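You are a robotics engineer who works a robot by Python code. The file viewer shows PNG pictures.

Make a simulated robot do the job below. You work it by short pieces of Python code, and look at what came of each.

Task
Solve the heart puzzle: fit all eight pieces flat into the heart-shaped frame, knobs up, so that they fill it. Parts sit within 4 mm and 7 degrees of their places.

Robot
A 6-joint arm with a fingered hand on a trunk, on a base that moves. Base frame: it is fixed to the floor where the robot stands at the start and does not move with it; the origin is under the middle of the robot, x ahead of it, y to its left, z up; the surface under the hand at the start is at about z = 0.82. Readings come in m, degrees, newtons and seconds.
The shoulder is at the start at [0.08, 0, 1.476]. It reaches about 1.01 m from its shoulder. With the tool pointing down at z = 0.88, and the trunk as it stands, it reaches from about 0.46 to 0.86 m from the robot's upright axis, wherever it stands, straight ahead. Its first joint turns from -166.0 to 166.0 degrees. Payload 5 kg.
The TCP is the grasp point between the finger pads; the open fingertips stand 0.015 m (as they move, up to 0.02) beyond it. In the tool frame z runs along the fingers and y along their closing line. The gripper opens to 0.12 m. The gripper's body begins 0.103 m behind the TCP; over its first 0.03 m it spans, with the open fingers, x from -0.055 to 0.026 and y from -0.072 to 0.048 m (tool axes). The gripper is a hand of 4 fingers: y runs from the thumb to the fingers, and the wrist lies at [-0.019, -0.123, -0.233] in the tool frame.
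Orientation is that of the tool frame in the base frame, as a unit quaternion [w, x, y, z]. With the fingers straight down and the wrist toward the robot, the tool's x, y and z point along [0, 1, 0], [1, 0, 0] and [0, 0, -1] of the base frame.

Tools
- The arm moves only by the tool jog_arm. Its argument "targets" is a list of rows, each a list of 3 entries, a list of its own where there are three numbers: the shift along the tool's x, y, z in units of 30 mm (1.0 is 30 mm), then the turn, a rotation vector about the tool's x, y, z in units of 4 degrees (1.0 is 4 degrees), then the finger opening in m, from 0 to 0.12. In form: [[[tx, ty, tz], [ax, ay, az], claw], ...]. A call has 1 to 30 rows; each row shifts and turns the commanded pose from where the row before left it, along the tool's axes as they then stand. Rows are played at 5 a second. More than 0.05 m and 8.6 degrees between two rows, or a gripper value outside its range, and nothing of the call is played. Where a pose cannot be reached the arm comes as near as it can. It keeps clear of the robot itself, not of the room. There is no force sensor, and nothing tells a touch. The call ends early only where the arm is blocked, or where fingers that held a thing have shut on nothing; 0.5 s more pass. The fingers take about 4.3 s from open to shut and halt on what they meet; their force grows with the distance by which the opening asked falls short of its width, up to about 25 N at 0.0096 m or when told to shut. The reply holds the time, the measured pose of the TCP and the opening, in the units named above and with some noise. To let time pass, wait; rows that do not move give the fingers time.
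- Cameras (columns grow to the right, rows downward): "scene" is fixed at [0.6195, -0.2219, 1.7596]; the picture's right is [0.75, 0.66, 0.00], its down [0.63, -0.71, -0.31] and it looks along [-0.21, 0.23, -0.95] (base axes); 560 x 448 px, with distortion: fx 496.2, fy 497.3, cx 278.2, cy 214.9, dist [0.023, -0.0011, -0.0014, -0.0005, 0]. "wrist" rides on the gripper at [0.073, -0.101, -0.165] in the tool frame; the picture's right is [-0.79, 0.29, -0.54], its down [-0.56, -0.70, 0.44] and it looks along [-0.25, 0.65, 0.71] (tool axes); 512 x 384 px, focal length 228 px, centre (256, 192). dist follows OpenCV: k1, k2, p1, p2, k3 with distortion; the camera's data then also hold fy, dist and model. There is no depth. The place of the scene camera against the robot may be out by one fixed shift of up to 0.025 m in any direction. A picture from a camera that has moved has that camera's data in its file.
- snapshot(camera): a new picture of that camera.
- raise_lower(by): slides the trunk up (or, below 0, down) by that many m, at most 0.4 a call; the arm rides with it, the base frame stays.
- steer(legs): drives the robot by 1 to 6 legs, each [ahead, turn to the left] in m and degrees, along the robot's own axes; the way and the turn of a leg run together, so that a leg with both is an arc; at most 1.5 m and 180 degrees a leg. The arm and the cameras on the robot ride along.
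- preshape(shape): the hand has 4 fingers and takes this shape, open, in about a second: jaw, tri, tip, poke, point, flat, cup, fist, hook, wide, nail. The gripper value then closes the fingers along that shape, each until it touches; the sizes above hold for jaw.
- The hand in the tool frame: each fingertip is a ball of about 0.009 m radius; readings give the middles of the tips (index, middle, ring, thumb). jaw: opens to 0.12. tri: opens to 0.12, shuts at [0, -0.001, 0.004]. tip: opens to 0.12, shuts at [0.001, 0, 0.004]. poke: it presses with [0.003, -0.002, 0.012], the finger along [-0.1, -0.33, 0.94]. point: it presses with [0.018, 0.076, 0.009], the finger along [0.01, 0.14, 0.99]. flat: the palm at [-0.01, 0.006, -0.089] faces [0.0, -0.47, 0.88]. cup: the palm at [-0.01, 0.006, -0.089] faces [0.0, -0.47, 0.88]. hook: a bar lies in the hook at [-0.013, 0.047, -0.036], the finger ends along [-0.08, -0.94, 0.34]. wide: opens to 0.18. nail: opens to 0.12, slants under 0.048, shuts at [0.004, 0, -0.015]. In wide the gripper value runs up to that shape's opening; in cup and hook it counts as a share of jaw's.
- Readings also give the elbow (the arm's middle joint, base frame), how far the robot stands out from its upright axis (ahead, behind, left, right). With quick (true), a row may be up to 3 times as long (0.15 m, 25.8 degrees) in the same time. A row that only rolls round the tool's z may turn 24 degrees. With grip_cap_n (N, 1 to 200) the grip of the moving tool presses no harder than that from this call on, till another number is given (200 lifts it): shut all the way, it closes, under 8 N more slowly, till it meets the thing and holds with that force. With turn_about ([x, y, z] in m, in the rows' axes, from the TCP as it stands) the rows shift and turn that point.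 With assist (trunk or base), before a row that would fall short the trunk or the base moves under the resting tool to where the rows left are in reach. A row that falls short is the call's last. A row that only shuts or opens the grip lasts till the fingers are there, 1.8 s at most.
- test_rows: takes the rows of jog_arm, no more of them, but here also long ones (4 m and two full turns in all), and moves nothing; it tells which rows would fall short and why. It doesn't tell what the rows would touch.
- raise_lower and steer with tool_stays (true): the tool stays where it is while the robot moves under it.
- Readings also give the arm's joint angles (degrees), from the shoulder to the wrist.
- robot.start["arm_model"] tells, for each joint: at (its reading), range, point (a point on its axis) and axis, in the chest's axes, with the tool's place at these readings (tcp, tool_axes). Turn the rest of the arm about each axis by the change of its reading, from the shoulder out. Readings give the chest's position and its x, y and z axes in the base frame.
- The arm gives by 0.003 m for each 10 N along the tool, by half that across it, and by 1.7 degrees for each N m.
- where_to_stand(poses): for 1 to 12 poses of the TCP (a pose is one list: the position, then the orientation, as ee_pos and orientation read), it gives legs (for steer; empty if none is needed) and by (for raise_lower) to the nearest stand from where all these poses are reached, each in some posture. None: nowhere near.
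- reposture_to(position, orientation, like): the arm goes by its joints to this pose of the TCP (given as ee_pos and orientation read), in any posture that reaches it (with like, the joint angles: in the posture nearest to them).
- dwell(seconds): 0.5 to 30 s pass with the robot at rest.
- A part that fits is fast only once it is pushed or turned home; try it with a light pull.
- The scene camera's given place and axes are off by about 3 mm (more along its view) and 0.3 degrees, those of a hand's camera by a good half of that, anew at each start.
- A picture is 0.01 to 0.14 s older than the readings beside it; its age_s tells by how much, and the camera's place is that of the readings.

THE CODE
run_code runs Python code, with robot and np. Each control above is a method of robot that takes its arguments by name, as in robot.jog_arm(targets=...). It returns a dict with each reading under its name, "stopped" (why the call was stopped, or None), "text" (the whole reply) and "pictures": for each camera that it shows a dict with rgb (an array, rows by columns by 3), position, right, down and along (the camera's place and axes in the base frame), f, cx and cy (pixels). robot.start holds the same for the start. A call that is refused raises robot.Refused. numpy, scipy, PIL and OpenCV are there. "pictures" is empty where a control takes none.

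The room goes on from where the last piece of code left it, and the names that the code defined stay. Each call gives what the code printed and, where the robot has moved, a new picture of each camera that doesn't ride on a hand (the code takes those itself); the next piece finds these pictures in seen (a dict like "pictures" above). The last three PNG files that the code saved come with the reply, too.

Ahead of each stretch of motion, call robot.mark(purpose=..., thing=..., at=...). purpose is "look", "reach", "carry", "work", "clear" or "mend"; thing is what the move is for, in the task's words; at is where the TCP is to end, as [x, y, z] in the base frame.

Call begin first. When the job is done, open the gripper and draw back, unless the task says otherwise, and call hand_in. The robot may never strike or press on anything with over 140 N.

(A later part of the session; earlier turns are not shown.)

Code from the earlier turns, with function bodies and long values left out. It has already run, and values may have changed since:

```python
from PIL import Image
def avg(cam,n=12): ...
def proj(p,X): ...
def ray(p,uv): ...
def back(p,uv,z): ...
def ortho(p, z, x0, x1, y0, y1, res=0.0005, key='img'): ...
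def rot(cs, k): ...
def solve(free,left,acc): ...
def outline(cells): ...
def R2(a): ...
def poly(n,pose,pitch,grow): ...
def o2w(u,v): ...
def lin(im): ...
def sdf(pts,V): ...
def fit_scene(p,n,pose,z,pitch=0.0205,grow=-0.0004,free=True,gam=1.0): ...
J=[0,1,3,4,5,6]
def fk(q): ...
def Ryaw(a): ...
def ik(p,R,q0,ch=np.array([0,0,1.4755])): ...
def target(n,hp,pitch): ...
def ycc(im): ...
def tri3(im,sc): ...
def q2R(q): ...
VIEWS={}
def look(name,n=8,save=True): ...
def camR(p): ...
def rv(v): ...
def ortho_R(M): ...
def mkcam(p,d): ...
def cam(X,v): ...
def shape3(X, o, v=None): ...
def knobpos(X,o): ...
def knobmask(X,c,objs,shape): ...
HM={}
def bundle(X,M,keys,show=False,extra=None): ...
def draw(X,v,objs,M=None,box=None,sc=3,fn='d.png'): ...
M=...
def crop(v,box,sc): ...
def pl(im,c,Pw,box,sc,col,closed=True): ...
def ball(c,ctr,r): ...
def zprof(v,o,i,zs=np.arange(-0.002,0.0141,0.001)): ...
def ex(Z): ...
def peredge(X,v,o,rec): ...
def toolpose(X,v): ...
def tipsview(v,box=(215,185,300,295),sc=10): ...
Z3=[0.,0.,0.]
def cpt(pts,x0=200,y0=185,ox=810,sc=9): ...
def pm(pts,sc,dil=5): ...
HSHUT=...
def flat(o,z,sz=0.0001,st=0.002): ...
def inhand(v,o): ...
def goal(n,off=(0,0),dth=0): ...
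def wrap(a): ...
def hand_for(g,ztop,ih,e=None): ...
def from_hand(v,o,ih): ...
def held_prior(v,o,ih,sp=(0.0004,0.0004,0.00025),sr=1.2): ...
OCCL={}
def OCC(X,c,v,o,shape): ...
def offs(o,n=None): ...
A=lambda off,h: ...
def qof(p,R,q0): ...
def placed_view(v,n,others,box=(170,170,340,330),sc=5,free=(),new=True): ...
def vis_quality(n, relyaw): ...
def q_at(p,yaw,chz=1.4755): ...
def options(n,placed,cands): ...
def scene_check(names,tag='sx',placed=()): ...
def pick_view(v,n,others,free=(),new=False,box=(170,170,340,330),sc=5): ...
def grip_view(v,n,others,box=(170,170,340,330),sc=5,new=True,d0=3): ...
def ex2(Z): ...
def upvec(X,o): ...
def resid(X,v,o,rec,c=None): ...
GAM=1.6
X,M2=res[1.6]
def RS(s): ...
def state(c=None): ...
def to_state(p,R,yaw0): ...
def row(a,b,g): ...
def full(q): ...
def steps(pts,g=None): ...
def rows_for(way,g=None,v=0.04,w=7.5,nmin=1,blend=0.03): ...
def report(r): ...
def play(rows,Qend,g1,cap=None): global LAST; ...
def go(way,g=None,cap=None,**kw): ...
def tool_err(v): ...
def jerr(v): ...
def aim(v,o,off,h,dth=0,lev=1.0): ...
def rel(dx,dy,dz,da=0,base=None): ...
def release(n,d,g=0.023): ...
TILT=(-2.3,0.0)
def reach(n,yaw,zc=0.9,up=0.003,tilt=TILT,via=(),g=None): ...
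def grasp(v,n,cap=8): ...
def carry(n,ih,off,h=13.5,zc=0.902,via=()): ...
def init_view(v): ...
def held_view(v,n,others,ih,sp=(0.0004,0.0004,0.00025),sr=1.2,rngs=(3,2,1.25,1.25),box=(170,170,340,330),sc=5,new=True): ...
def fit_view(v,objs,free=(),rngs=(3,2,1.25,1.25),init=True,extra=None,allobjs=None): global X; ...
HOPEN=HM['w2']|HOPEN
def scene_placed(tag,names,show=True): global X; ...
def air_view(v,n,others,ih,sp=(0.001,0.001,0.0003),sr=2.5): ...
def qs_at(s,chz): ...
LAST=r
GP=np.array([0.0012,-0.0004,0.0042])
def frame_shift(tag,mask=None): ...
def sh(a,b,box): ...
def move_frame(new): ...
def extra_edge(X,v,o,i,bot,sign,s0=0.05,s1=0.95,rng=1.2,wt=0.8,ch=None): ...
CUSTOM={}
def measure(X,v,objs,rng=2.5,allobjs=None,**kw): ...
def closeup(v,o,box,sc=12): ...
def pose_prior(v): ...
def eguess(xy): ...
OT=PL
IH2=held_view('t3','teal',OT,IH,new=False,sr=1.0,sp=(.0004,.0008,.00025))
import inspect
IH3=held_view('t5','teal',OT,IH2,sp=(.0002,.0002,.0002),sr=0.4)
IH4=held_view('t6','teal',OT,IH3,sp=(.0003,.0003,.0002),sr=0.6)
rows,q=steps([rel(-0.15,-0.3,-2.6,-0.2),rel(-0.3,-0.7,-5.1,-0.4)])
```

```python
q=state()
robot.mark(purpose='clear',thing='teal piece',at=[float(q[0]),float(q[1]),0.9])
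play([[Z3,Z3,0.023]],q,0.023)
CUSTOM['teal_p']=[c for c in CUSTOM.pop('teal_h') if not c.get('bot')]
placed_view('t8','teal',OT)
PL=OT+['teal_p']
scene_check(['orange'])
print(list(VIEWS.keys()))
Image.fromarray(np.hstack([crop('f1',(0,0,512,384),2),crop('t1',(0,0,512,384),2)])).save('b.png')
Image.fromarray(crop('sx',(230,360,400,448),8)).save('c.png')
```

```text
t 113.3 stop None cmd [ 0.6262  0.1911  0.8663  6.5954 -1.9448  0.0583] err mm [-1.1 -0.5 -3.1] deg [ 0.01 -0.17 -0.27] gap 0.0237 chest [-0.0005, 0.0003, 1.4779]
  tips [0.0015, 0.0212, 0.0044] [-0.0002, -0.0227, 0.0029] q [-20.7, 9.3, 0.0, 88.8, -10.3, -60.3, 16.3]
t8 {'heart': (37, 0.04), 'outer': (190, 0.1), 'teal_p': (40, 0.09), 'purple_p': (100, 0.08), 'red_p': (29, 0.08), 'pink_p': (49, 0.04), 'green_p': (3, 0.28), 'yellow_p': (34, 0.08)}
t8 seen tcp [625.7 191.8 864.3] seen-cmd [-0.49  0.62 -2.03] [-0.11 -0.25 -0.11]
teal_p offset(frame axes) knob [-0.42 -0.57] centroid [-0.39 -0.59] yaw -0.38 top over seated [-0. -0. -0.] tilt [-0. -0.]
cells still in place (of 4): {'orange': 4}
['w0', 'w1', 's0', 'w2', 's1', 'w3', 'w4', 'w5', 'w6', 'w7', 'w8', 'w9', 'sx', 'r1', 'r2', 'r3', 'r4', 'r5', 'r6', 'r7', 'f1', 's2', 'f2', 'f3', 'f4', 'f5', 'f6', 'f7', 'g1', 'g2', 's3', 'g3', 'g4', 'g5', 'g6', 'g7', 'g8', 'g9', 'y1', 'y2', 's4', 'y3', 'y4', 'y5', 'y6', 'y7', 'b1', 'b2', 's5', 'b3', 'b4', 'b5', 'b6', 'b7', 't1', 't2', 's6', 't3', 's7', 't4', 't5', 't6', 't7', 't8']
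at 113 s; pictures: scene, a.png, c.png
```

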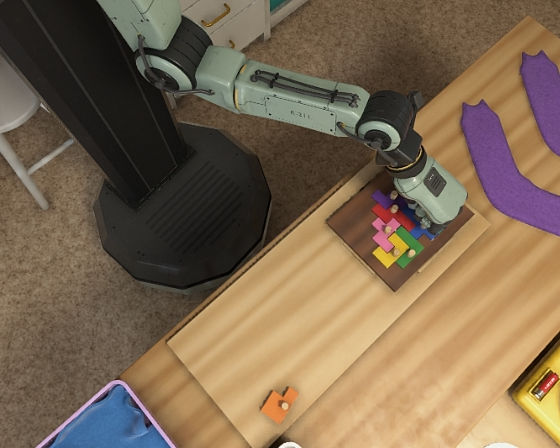

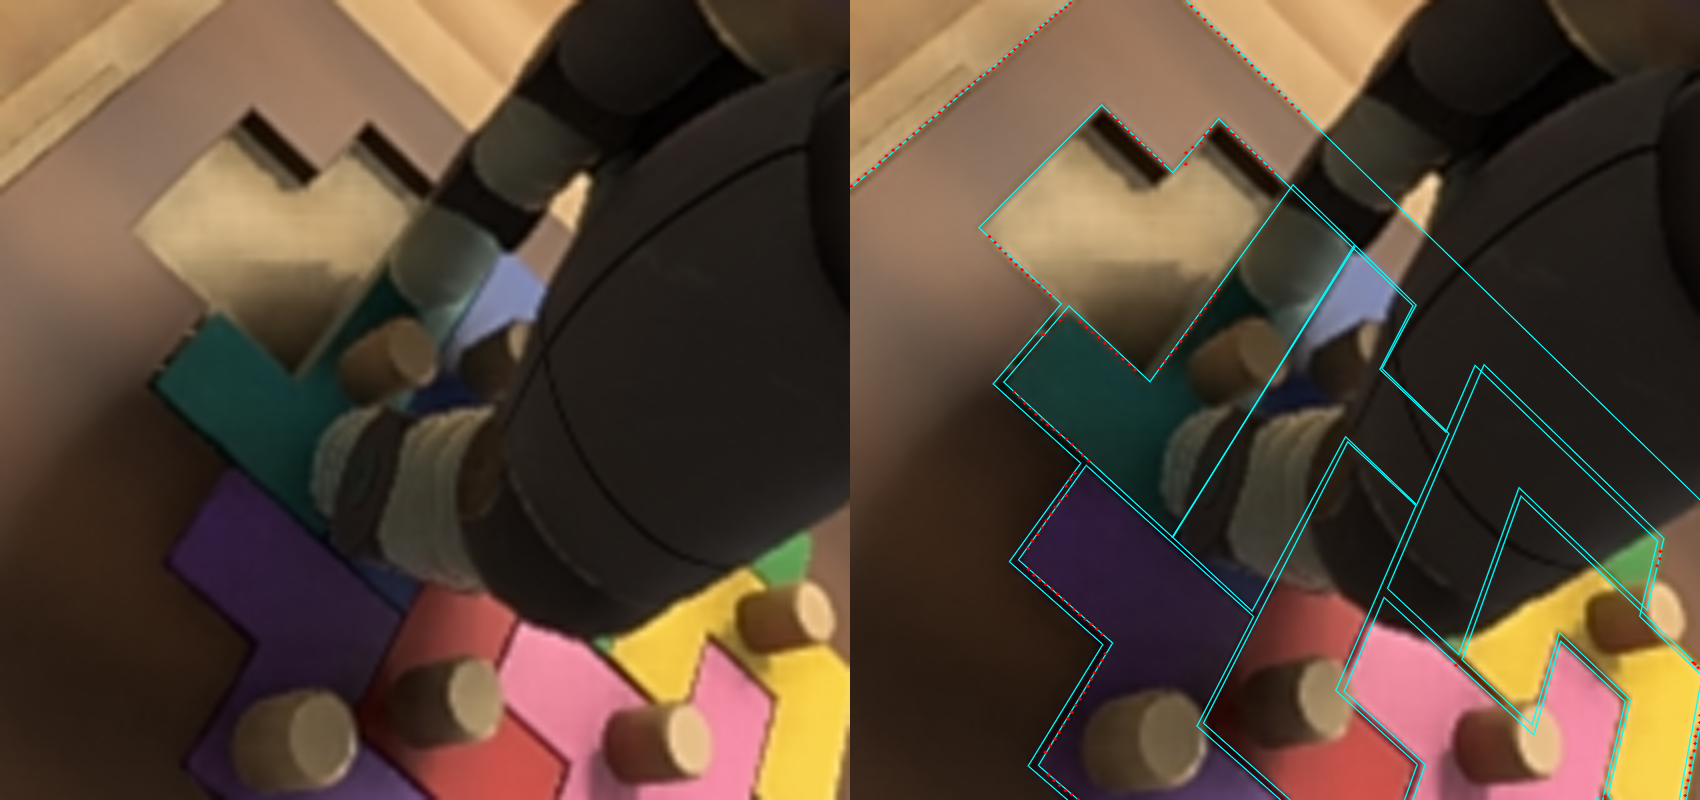

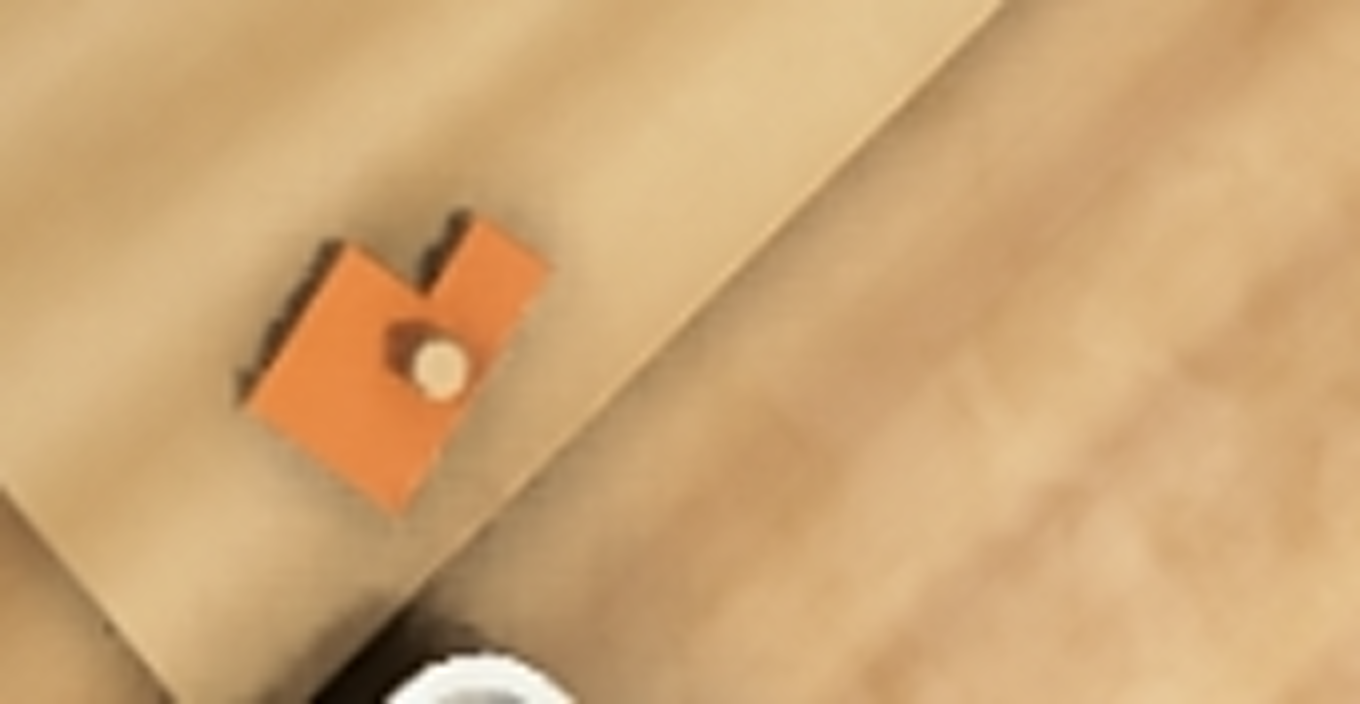

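```python
for v in ['w0','w1','r1','f1','g1','y1','b1','t1']:
    print(v,np.round(state(VIEWS[v]['cmd']),3))
ims=[crop(v,(0,0,512,384),1) for v in ['w0','w1','r1','f1','g1','y1','b1','t1']]
Image.fromarray(np.vstack([np.hstack(ims[:4]),np.hstack(ims[4:])])).save('a.png')
Image.fromarray(np.hstack([crop('f1',(170,40,330,180),6),crop('t1',(230,40,390,180),6)])).save('b2.png')
```

```text
w0 [0.493 0.335 1.062 0.    0.    0.   ]
w1 [ 0.605  0.085  0.965 10.     0.     0.   ]
r1 [ 0.464 -0.118  0.862 -7.     0.     0.   ]
f1 [  0.567  -0.216   0.863 -66.     -2.3     0.   ]
g1 [ 0.539 -0.065  0.863 82.    -2.3    0.   ]
y1 [ 0.525  0.016  0.863 14.    -2.3    0.   ]
b1 [ 0.478 -0.215  0.863 33.    -2.3    0.   ]
t1 [  0.66   -0.121   0.863 -80.     -2.3     0.   ]
at 113 s; pictures: b2.png
```

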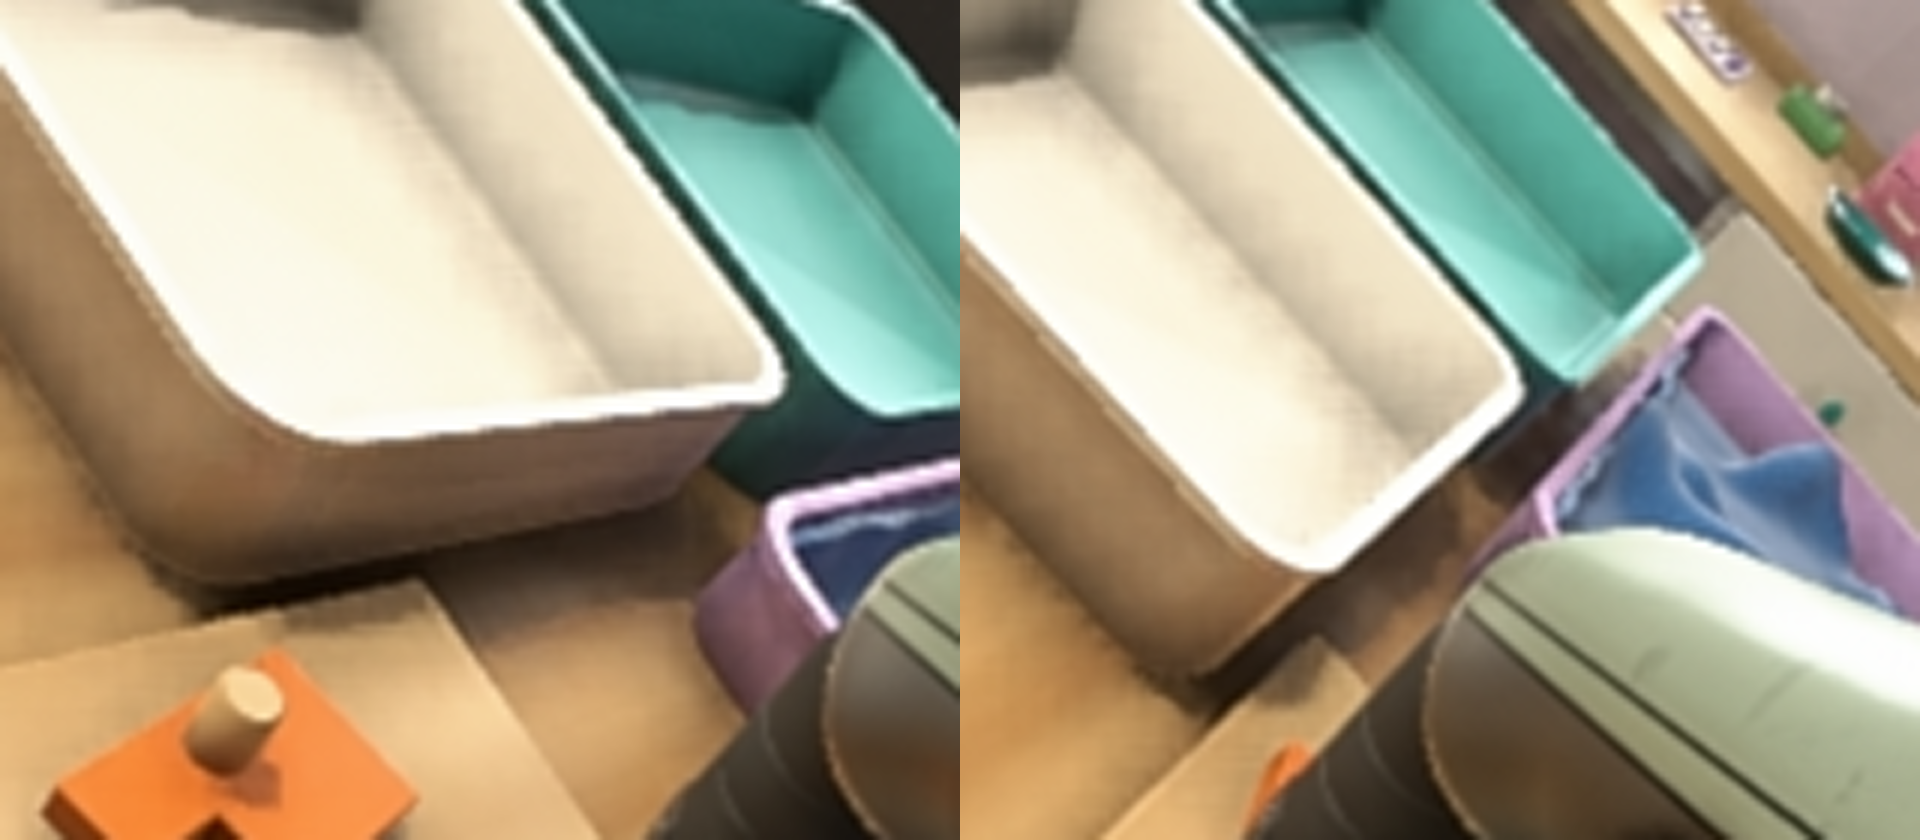

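```python
A=np.array([(0,78),(110,245),(205,380),(250,415),(300,436),(350,443),(550,425),(740,405),(780,392)])/6+[170,40]-0.5
Bq=(np.array([(960,230),(1100,390),(1230,530),(1270,560),(1300,571),(1335,567),(1420,490),(1515,405),(1522,385)])-[960,0])/6+[230,40]-0.5
S=np.array([(385,700),(420,668),(480,652),(540,670),(575,700)])/8+[230,360]-0.5
from PIL import ImageDraw
ims=[]
for z in [0.87,0.88,0.89,0.90,0.91,0.92]:
    im=Image.new('RGB',(500,500),'white'); d=ImageDraw.Draw(im)
    T=lambda P:[(float((-0.2-p[1])*2000),float((0.85-p[0])*2000)) for p in P]
    for v,P,c in [('f1',A,'red'),('t1',Bq,'blue'),('sx',S,'green')]:
        d.line(T(back(cam(X,v),P,z)),fill=c,width=2)
    d.polygon(T(shape3(X,'orange')),outline='orange'); d.text((5,5),str(z),fill='black')
    ims.append(np.array(im))
Image.fromarray(np.vstack([np.hstack(ims[:3]),np.hstack(ims[3:])])).save('c.png')
print(np.round(back(cam(X,'sx'),S,0.89),4), X['orange'], np.round(shape3(X,'orange'),4))
```

```text
[[ 0.686  -0.2927  0.89  ]
 [ 0.6873 -0.2839  0.89  ]
 [ 0.6943 -0.2739  0.89  ]
 [ 0.7052 -0.2685  0.89  ]
 [ 0.7138 -0.268   0.89  ]] [ 0.65533322 -0.24057925  0.13933143] [[ 0.6302 -0.2739  0.8424]
 [ 0.6688 -0.2685  0.8424]
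 [ 0.6606 -0.21    0.8424]
 [ 0.6418 -0.2127  0.8424]
 [ 0.6446 -0.2325  0.8424]
 [ 0.6248 -0.2353  0.8424]]
at 113 s; pictures: c.png
```

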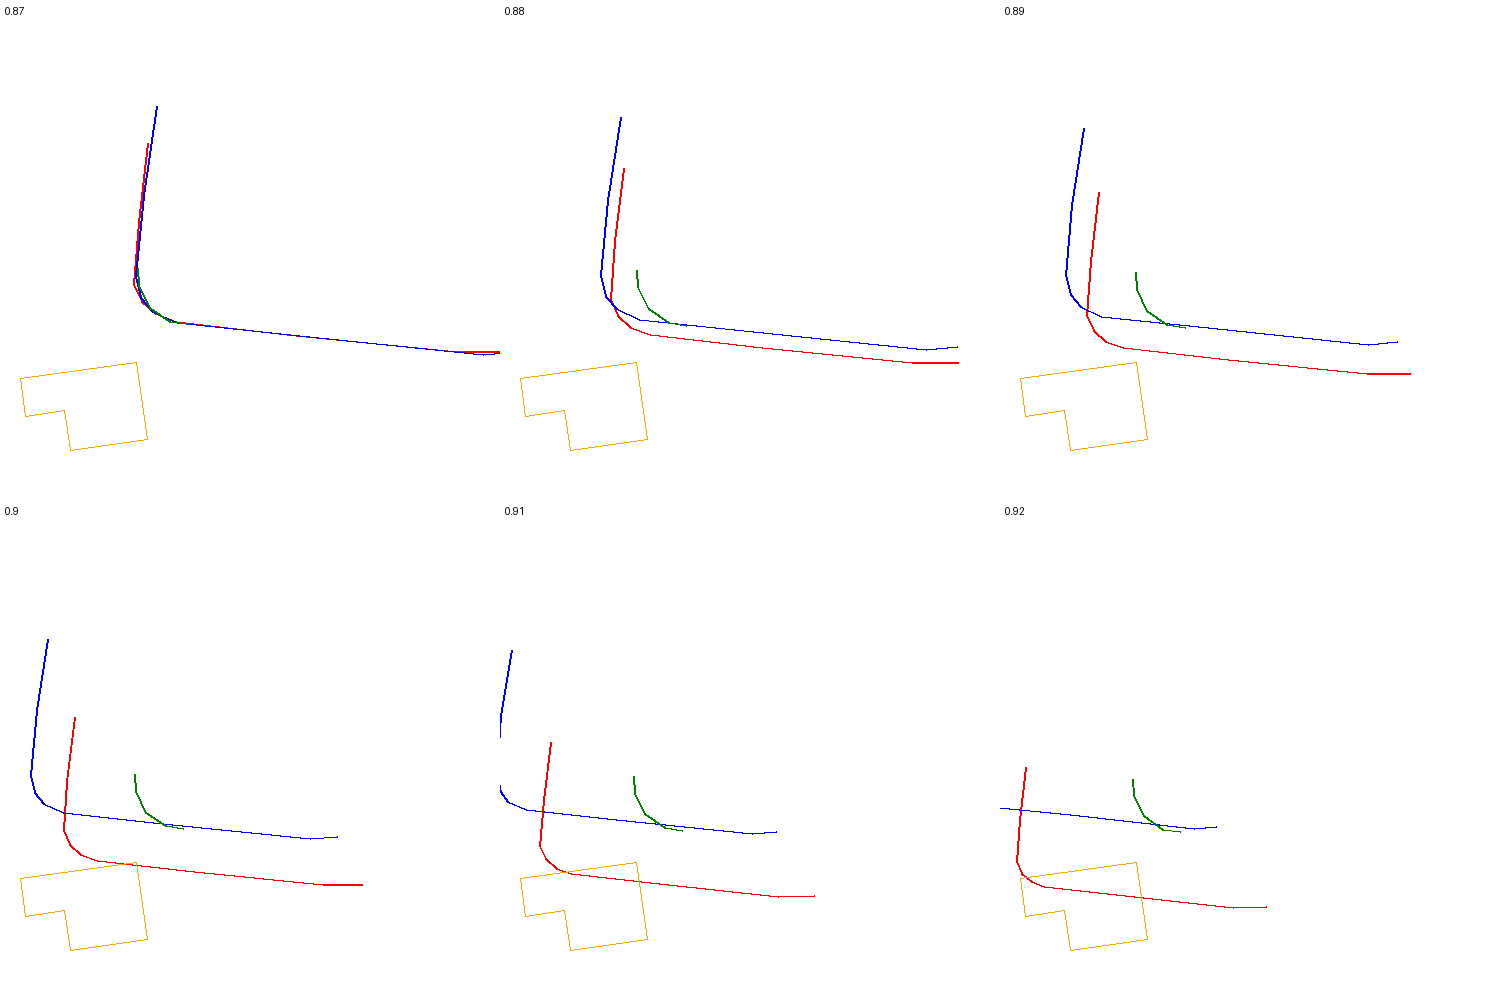

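```python
print({k:v for k,v in LAST.items() if 'tip' in k.lower()})
print(np.degrees(goal('orange')[2]-X['orange'][2]), goal('orange'), GP, TILT)
ch=np.array([0,0,1.4779]); q0=np.array(LAST['joint angles'])[J]
k=knobpos(X,'orange'); g=goal('orange')
for y in [35,40,45,50,55,60]:
    a=ik(np.array([k[0],k[1],0.86]),RS([0,0,0,y,*TILT]),q0,ch); b=ik(np.array([g[0],g[1],0.87]),RS([0,0,0,y-107,*TILT]),q0,ch)
    print(y,np.round(a[0],1),np.round(b[0],1))
print([ (j['range']) for j in robot.start['arm_model']['joints']] if 'joints' in robot.start['arm_model'] else robot.start['arm_model'])
```

```text
{'fingertips': [[0.0015, 0.0212, 0.0044], [-0.0111, -0.0041, -0.0572], [-0.0324, -0.0079, -0.0667], [-0.0002, -0.0227, 0.0029]]}
256.0358163550757 [0.64682816 0.21177251 4.60799943] [ 0.0012 -0.0004  0.0042] (-2.3, 0.0)
35 [ 34.8  31.6  54.2  38.2 -74.1 -76.7] [-33.1  36.4  47.4 -37.8 -94.6 105.7]
40 [ 35.   34.   50.   39.1 -75.8 -82.1] [-33.2  33.8  52.1 -38.6 -93.2 100.6]
45 [ 35.   36.7  45.   39.7 -77.4 -87.5] [-33.2  31.4  56.3 -39.1 -91.5  95.5]
50 [ 35.   39.8  39.3  40.1 -78.5 -93.1] [-33.1  29.1  60.1 -39.3 -89.5  90.6]
55 [ 34.9  43.7  31.9  40.2 -78.8 -99.2] [-32.9  27.1  63.5 -39.2 -87.2  85.7]
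60 [  34.7   49.9   19.2   40.4  -76.9 -107. ] [-32.5  25.1  66.7 -38.7 -84.8  80.7]
{'at': [-47.51, 16.1, 0.0, 115.96, -27.13, -103.5, 34.31], 'range': [[-164.0, 164.0], [-66.0, 124.0], [0.0, 0.0], [2.0, 147.0], [-164.0, 164.0], [-115.0, 115.0], [-172.0, 172.0]], 'point': [[0.0799, -0.0002, 0.1051], [0.0799, -0.0002, 0.0001], [0.1028, 0.0248, -0.1173], [0.1813, 0.1106, -0.3803], [0.2534, 0.1893, -0.3362], [0.3692, 0.3158, -0.1813], [0.4114, 0.3158, -0.2372]], 'axis': [[0.0001, 0.0001, -1.0], [0.7375, -0.6754, 0.0], [0.0, 0.0, 0.0], [0.7375, -0.6754, 0.0], [0.5013, 0.5474, 0.6701], [0.4499, -0.8264, 0.3385], [0.6017, 0.0004, -0.7988]], 'slides': [False, False, False, False, False, False, False], 'tcp': [0.4921, 0.3353, -0.4143], 'tool_axes': [[0.0004, 1.0, 0.0007], [1.0, -0.0004, -0.0002], [-0.0002, 0.0007, -1.0]]}
at 113 s; pictures: none, as the robot has not moved
```

```python
reach('orange',47,g=0.026)
look('o1')
```

```text
t 117.8 stop None cmd [ 0.6576 -0.2412  0.8631 47.     -2.3     0.    ] err mm [-0.8 -1.4 -2.9] deg [ 0.1   0.14 -0.43] gap 0.0261 chest [-0.0004, 0.0, 1.4779]
  tips [0.0012, 0.022, 0.0047] [-0.0002, -0.0227, 0.0029] q [35.1, 38.2, 0.0, 42.4, 39.9, -77.6, -89.5]
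at 118 s; pictures: scene, w.png
```

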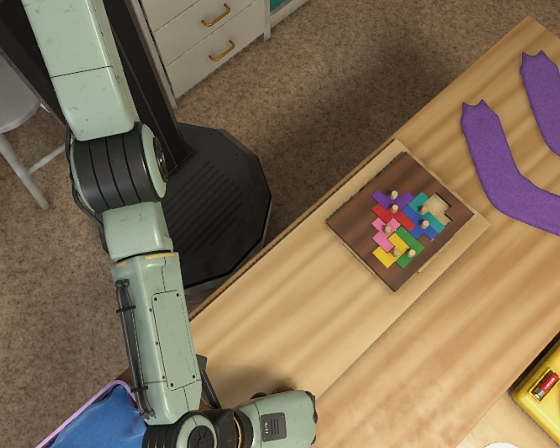

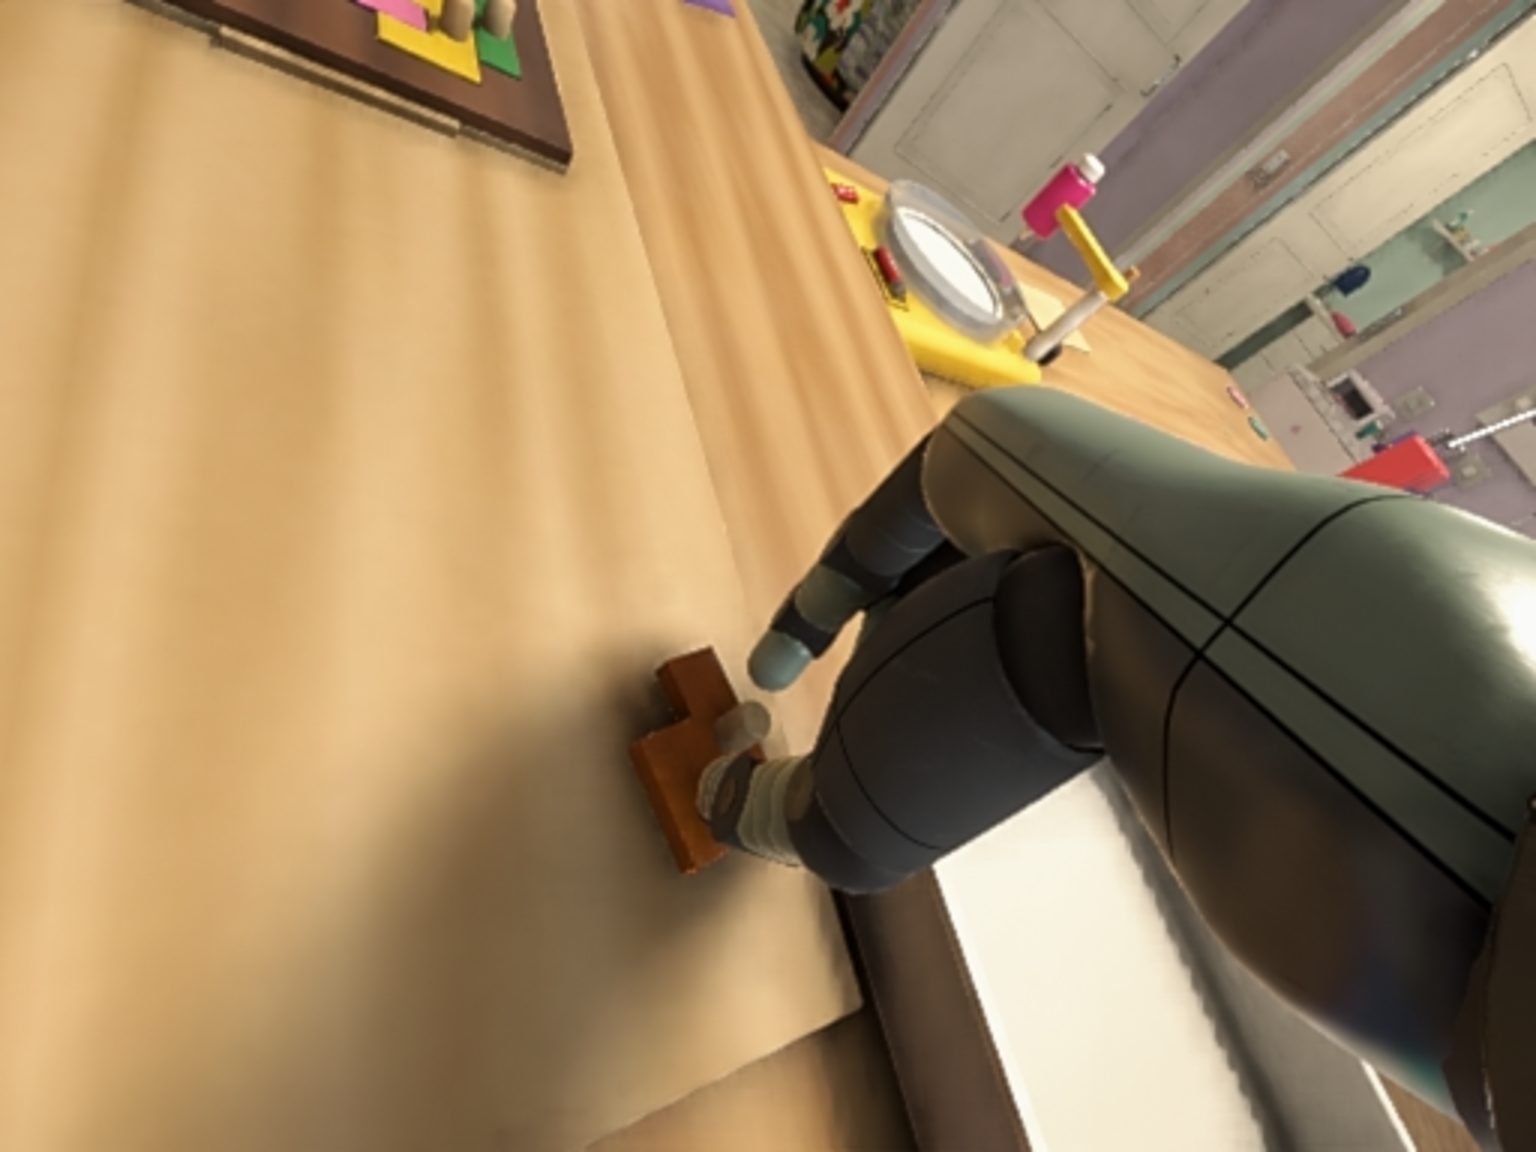

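```python
v='o1'; HM[v]=HOPEN; OCCL[v]=[]; x0=X['orange'].copy()
fit_view(v,['orange'],extra=pose_prior(v))
tool_err(v); p,R=toolpose(X,v); print('knob base in tool',np.round(R.T@(knobpos(X,'orange')-p)*1000,2)); jerr(v)
peredge(X,v,'orange',M[v]['orange'])
closeup(v,'orange',(200,205,270,300),11)
scene_placed('s8',PL)
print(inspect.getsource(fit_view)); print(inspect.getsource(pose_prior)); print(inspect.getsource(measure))
```

```text
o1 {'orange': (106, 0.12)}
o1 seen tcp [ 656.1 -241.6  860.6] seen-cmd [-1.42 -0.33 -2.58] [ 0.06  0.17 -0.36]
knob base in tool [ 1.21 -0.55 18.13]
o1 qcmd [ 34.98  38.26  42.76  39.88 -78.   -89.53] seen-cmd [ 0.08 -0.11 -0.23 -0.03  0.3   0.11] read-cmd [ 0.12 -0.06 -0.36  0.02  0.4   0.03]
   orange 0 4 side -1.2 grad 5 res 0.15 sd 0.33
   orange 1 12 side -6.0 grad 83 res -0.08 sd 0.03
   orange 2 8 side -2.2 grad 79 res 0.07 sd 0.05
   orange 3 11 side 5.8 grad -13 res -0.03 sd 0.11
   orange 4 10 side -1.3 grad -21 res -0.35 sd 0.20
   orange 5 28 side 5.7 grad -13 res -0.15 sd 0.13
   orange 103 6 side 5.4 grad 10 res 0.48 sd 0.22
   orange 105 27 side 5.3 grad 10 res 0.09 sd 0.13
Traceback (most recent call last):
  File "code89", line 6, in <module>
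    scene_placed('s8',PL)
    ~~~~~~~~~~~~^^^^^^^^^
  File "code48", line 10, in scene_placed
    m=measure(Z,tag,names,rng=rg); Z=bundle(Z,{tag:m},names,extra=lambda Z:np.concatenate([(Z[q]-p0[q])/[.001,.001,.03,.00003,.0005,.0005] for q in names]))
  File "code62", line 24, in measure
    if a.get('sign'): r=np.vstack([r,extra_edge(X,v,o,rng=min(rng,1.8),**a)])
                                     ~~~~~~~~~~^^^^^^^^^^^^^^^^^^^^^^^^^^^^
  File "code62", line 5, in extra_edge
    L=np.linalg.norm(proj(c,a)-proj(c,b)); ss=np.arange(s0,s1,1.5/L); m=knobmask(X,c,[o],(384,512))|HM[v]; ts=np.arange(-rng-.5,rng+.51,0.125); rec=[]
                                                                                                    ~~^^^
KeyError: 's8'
at 118 s; pictures: b.png
```

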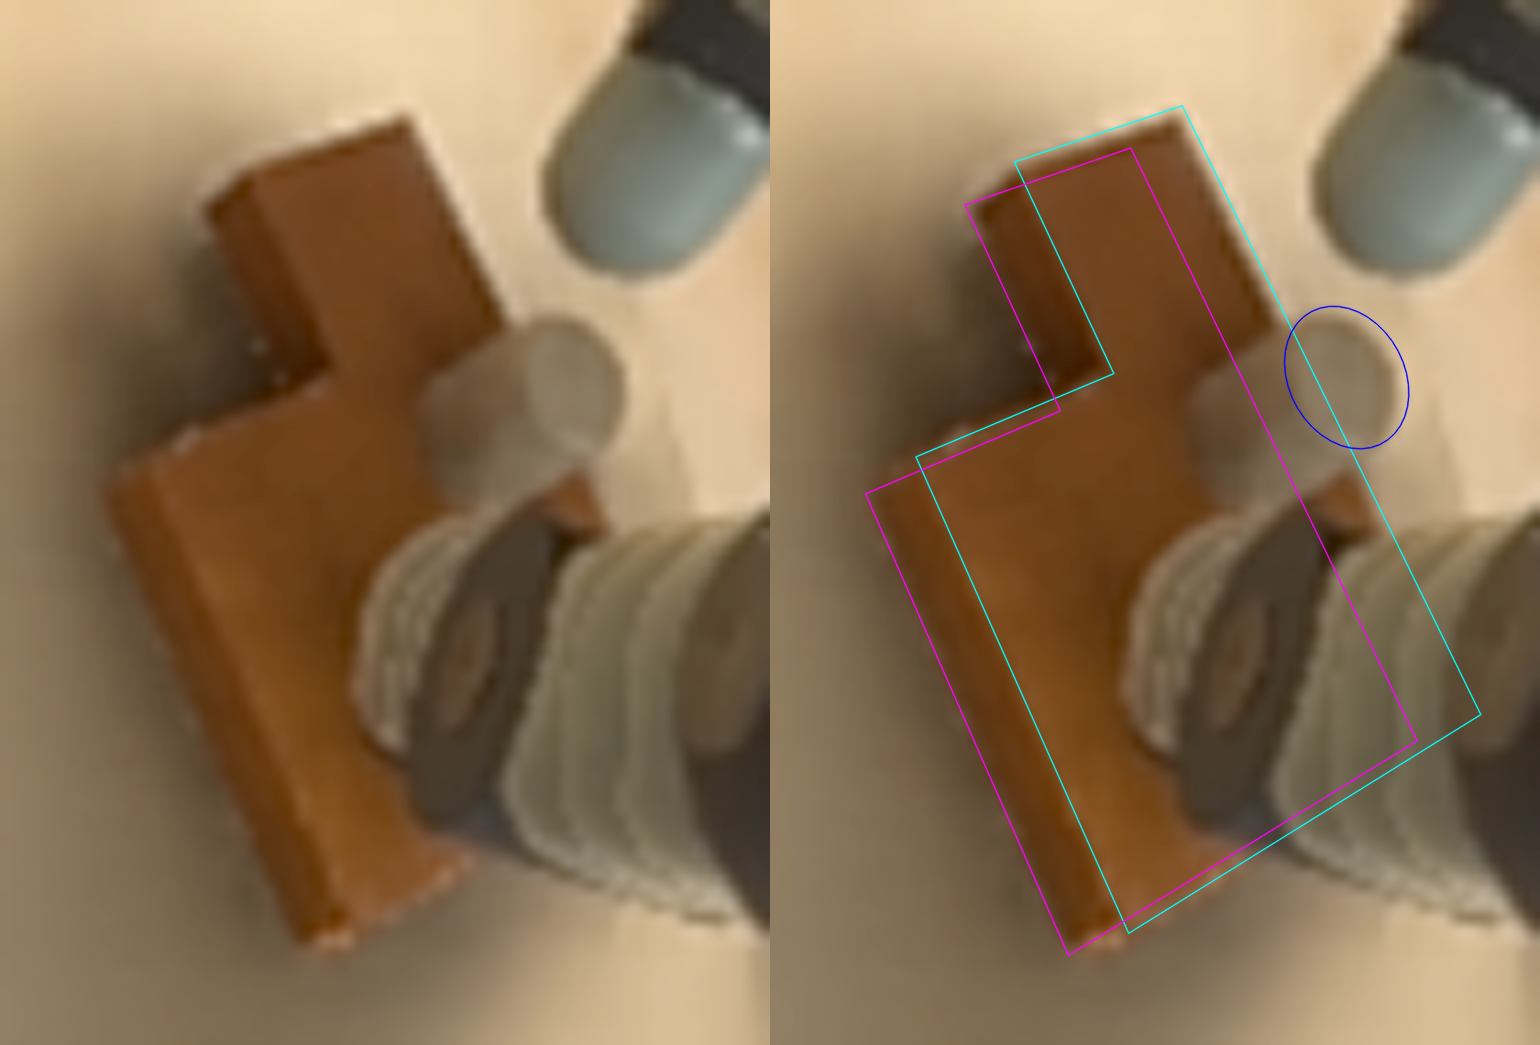

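```python
CUSTOM.clear()
scene_placed('s8',PL)
grasp('o1','orange')
v='o2'; look(v,save=False); HM[v]=HSHUT; OCCL[v]=[]; o='orange_g'
X[o]=np.r_[X['orange'],X['zp'],0,0]; X[o][2]+=np.radians(2)
Image.fromarray(np.hstack([crop('o1',(200,205,270,300),11),crop('o2',(200,205,270,300),11)])).save('a.png')
```

```text
purple_p offset(frame axes) knob [-0.12  0.1 ] centroid [-0.11  0.11] yaw 0.1 top over seated [0. 0. 0.] tilt [ 0. -0.]
red_p offset(frame axes) knob [-0.06  0.  ] centroid [-0.07 -0.01] yaw -0.06 top over seated [0. 0. 0.] tilt [-0.  0.]
pink_p offset(frame axes) knob [-0.02  0.  ] centroid [-0.02  0.  ] yaw -0.0 top over seated [0. 0. 0.] tilt [0. 0.]
green_p offset(frame axes) knob [ 0.37 -0.  ] centroid [0.38 0.01] yaw -0.06 top over seated [-0.  0.  0.] tilt [-0. -0.]
yellow_p offset(frame axes) knob [0.14 0.  ] centroid [ 0.14 -0.02] yaw 0.12 top over seated [-0. -0. -0.] tilt [0. 0.]
blue_p offset(frame axes) knob [-0.09 -0.  ] centroid [-0.09 -0.01] yaw 0.09 top over seated [-0. -0. -0.] tilt [0. 0.]
teal_p offset(frame axes) knob [-0.14 -0.53] centroid [-0.13 -0.54] yaw -0.17 top over seated [-0. -0. -0.] tilt [-0.  0.]
corr [ 0.23  0.32 -1.92]
t 119.4 stop None cmd [ 0.6578 -0.2409  0.8612 47.     -2.3     0.    ] err mm [-2.6  0.1 -2.9] deg [-0.01  0.18 -0.43] gap 0.0071 chest [-0.0005, 0.0001, 1.4779]
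  tips [0.003, 0.0094, 0.0048] [0.0004, -0.0166, 0.0034] q [35.1, 38.1, 0.0, 42.3, 39.9, -77.4, -89.6]
at 119 s; pictures: scene, s.png, a.png
```

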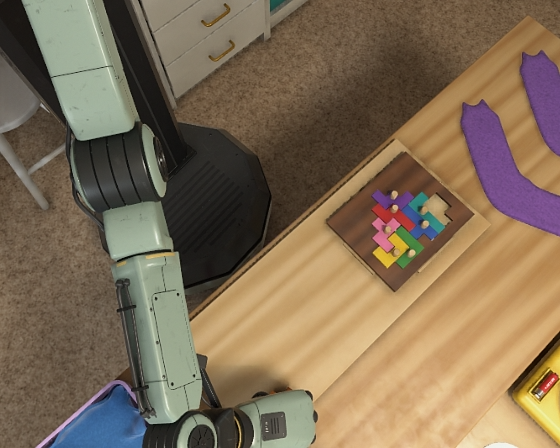

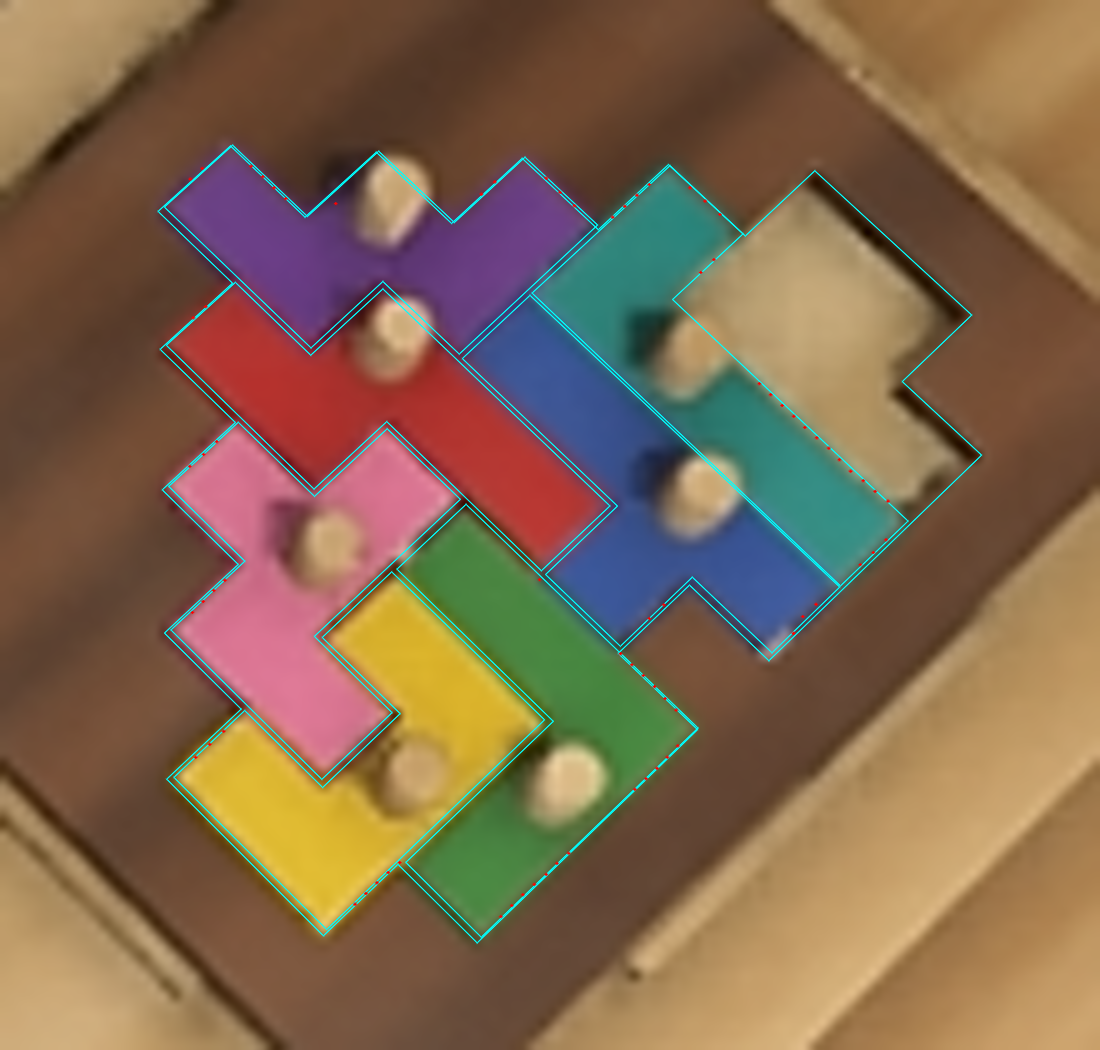

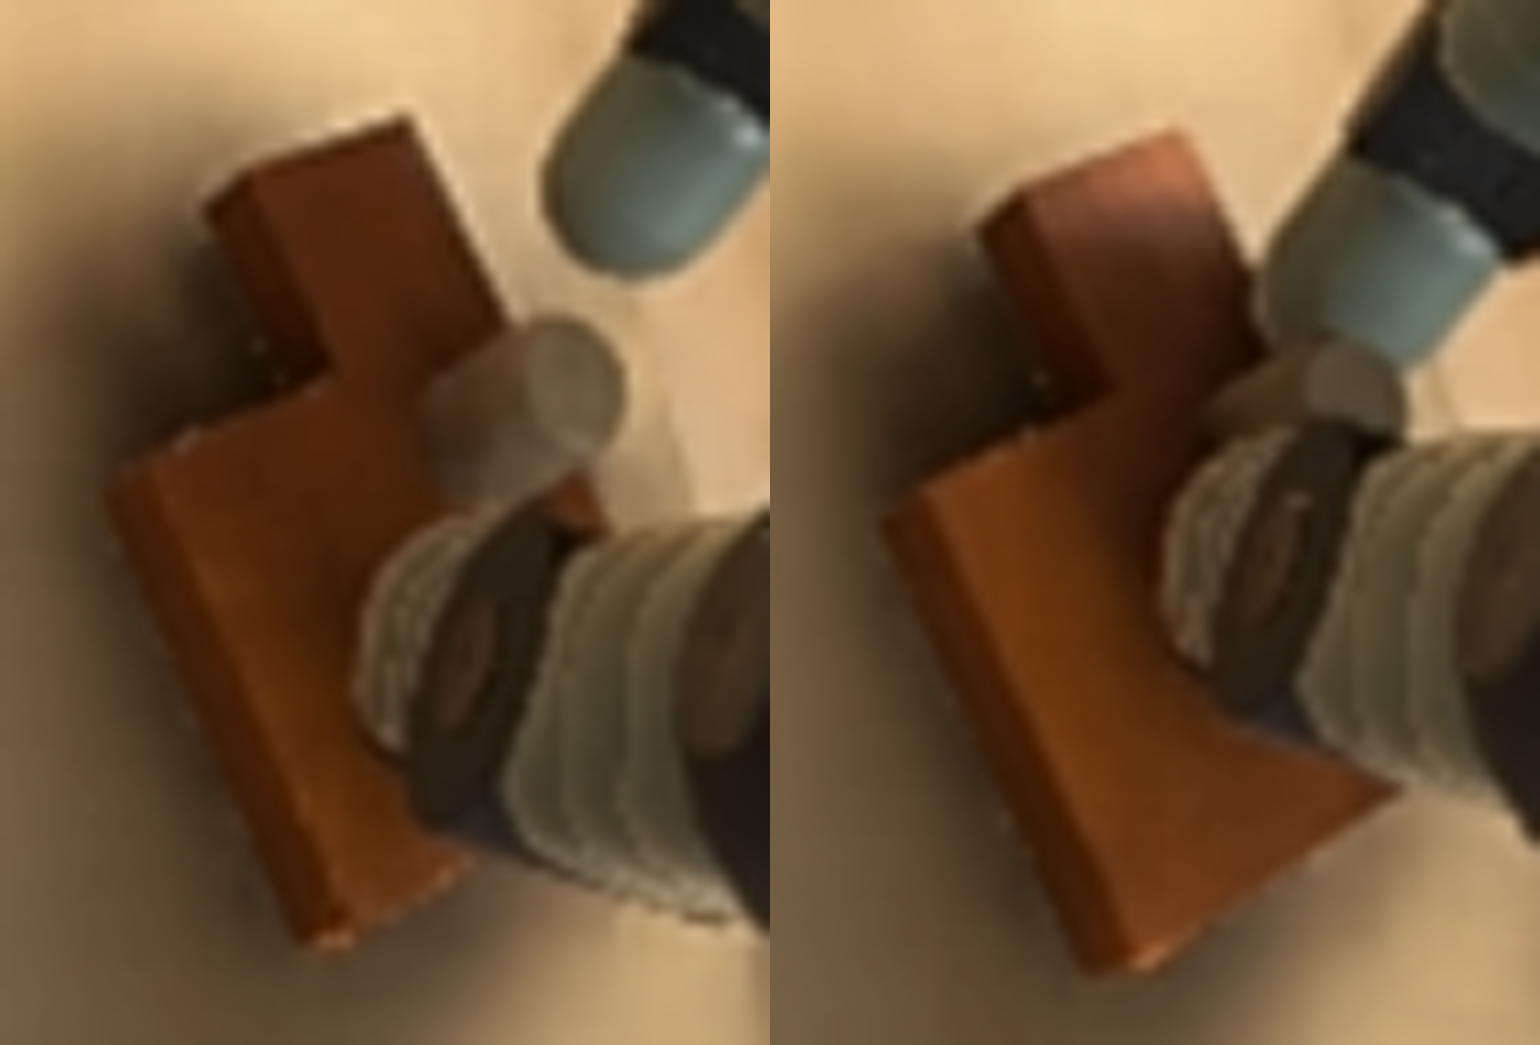

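```python
v='o2'; o='orange_g'; X[o]=np.r_[X['orange'],X['zp'],0,0]; X[o][2]+=np.radians(1); X[o][:2]+=R2(np.radians(47))@[-0.0015,0]
pp=pose_prior(v); fl=flat(o,X['zp'][0])
fit_view(v,[o],[o],extra=lambda Z:np.r_[pp(Z),fl(Z)],rngs=(3,2,1.25,1.25))
print('moved on closing',np.round((X[o][:3]-X['orange'])*[1000,1000,57.3],2)); tool_err(v); jerr(v)
IH=inhand(v,o); peredge(X,v,o,M[v][o])
box=(200,205,270,300)
Image.fromarray(np.hstack([crop(v,box,11),draw(X,v,[o],M[v],box,11,None)])).save('a.png')
print(GAM)
```

```text
o2 {'orange_g': (116, 0.09)}
moved on closing [-0.7  -1.27  0.73]
o2 seen tcp [ 656.4 -240.8  858.8] seen-cmd [-1.44  0.12 -2.39] [-0.01  0.17 -0.43]
o2 qcmd [ 34.94  38.41  42.15  39.94 -77.62 -89.8 ] seen-cmd [ 0.03 -0.29  0.17 -0.11  0.25  0.33] read-cmd [ 0.16 -0.31  0.15 -0.04  0.22  0.2 ]
orange_g in tool [ 0.49 -2.57 16.31] normal [0.12 2.18] yaw -37.88
   orange_g 0 18 side -1.4 grad 18 res -0.31 sd 0.27
   orange_g 1 6 side -6.0 grad 51 res 0.01 sd 0.05
   orange_g 2 8 side -2.1 grad 54 res -0.03 sd 0.06
   orange_g 3 11 side 5.9 grad -15 res -0.11 sd 0.14
   orange_g 4 10 side -1.1 grad -25 res -0.16 sd 0.17
   orange_g 5 29 side 5.8 grad -18 res -0.00 sd 0.09
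   orange_g 103 6 side 5.5 grad 14 res 0.17 sd 0.17
   orange_g 105 28 side 5.4 grad 11 res 0.15 sd 0.16
1.6
at 119 s; pictures: a.png
```

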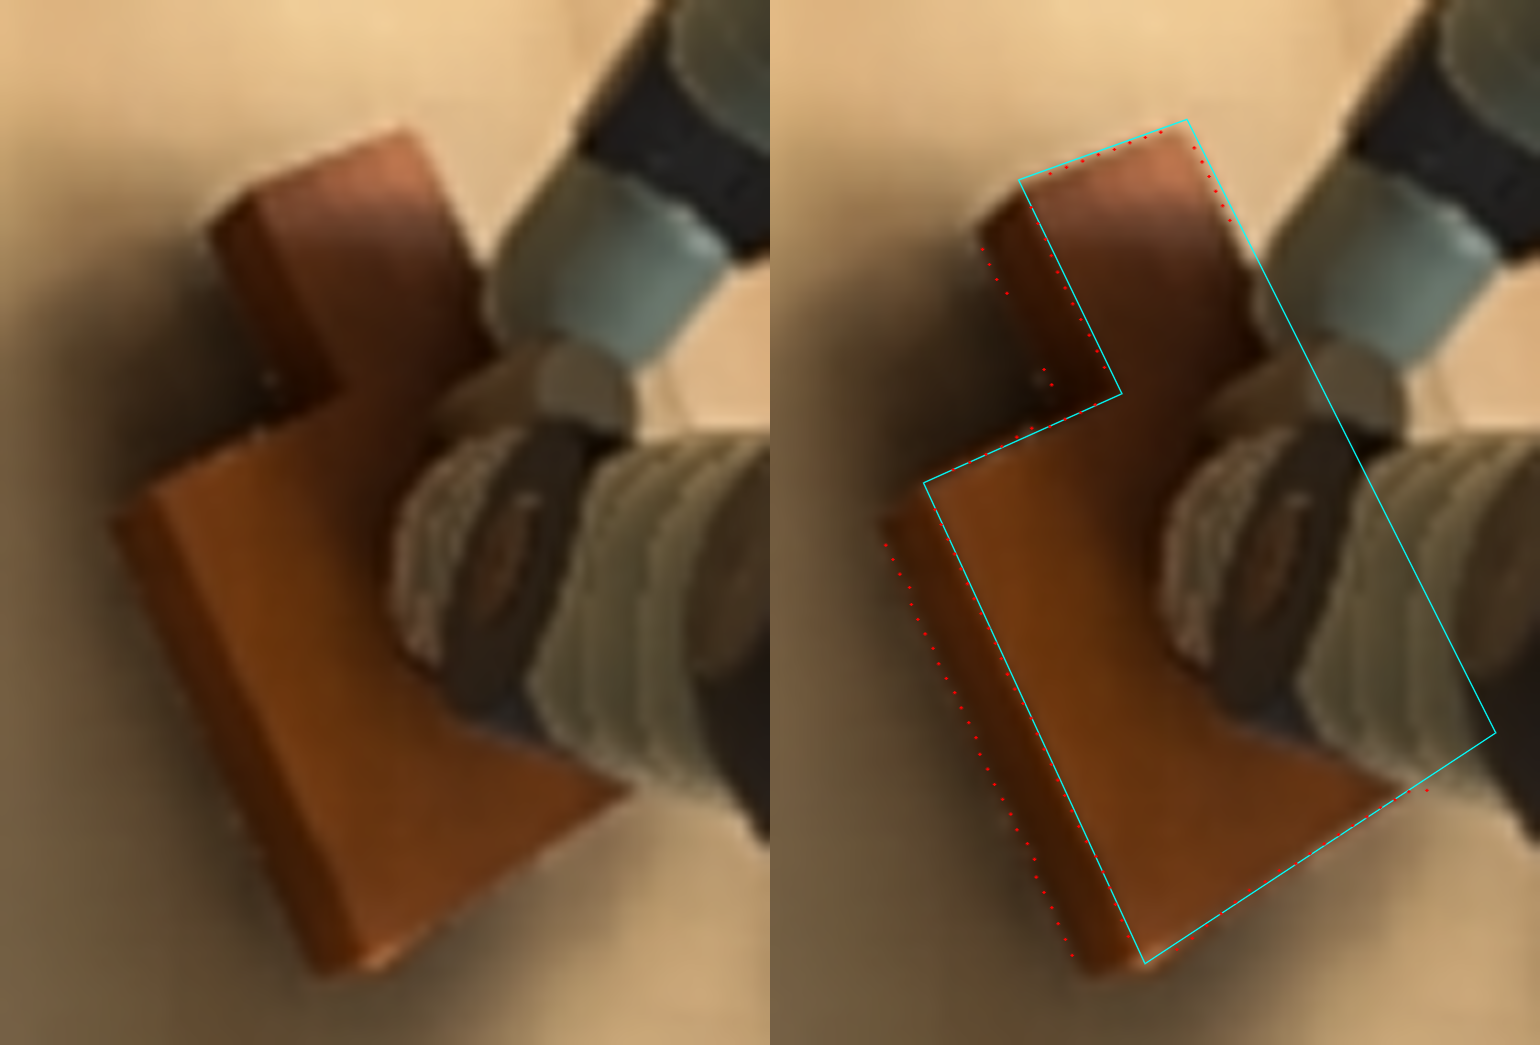

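```python
OT=list(PL)
carry('orange',IH,(0.0,0.2),h=12.5,zc=0.906)
look('o3')
IH2=held_view('o3','orange',OT,IH,sp=(.0003,.0003,.0003),sr=0.8,new=False)
jerr('o3')
```

```text
[  0.648    0.2095   0.8776 -58.1263  -2.1799   0.1158]
t 124.5 stop None cmd [  0.648    0.2095   0.8776 -58.1263  -2.1799   0.1158] err mm [-0.9  0.4 -2.1] deg [ 0.11  0.05 -0.05] gap 0.0066 chest [-0.0004, 0.0006, 1.4779]
  tips [0.003, 0.0094, 0.0048] [0.0004, -0.0155, 0.0034] q [-32.9, 29.2, 0.0, 61.0, -39.0, -90.7, 90.7]
o3 {'outer': (219, 0.05), 'orange_h': (99, 0.16), 'purple_p': (52, 0.13), 'red_p': (12, 0.08), 'teal_p': (25, 0.08)}
purple_p offset(frame axes) knob [-0.3   0.08] centroid [-0.29  0.09] yaw 0.11 top over seated [-0. -0. -0.] tilt [-0.  0.]
red_p offset(frame axes) knob [-0.24  0.32] centroid [-0.23  0.32] yaw 0.06 top over seated [-0. -0. -0.] tilt [0. 0.]
pink_p offset(frame axes) knob [-0.23 -0.16] centroid [-0.21 -0.16] yaw 0.17 top over seated [0. 0. 0.] tilt [0. 0.]
green_p offset(frame axes) knob [ 0.51 -0.17] centroid [ 0.53 -0.15] yaw -0.12 top over seated [0. 0. 0.] tilt [-0.  0.]
yellow_p offset(frame axes) knob [ 0.09 -0.25] centroid [ 0.09 -0.21] yaw -0.27 top over seated [0. 0. 0.] tilt [0. 0.]
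blue_p offset(frame axes) knob [-0.6   0.15] centroid [-0.65  0.25] yaw -0.7 top over seated [0. 0. 0.] tilt [-0. -0.]
teal_p offset(frame axes) knob [-0.42 -0.58] centroid [-0.39 -0.61] yaw -0.37 top over seated [0. 0. 0.] tilt [0. 0.]
o3 seen tcp [648.2 210.5 876.2] seen-cmd [ 0.12  0.91 -1.35] [-0.11  0.19  0.08]
orange_h in tool [ 0.77 -2.54 16.39] normal [0.22 2.44] yaw -37.69
orange_h offset(frame axes) knob [0.8  0.79] centroid [0.76 0.78] yaw 0.27 top over seated [12.05 12.27 12.49] tilt [0.06 0.41]
o3 qcmd [-32.84  29.33  61.06 -39.18 -90.83  90.57] seen-cmd [-0.06  0.26 -0.66  0.01  0.15  0.1 ] read-cmd [-0.06 -0.13 -0.06  0.18  0.13  0.13]
at 124 s; pictures: scene, w.png, a.png
```

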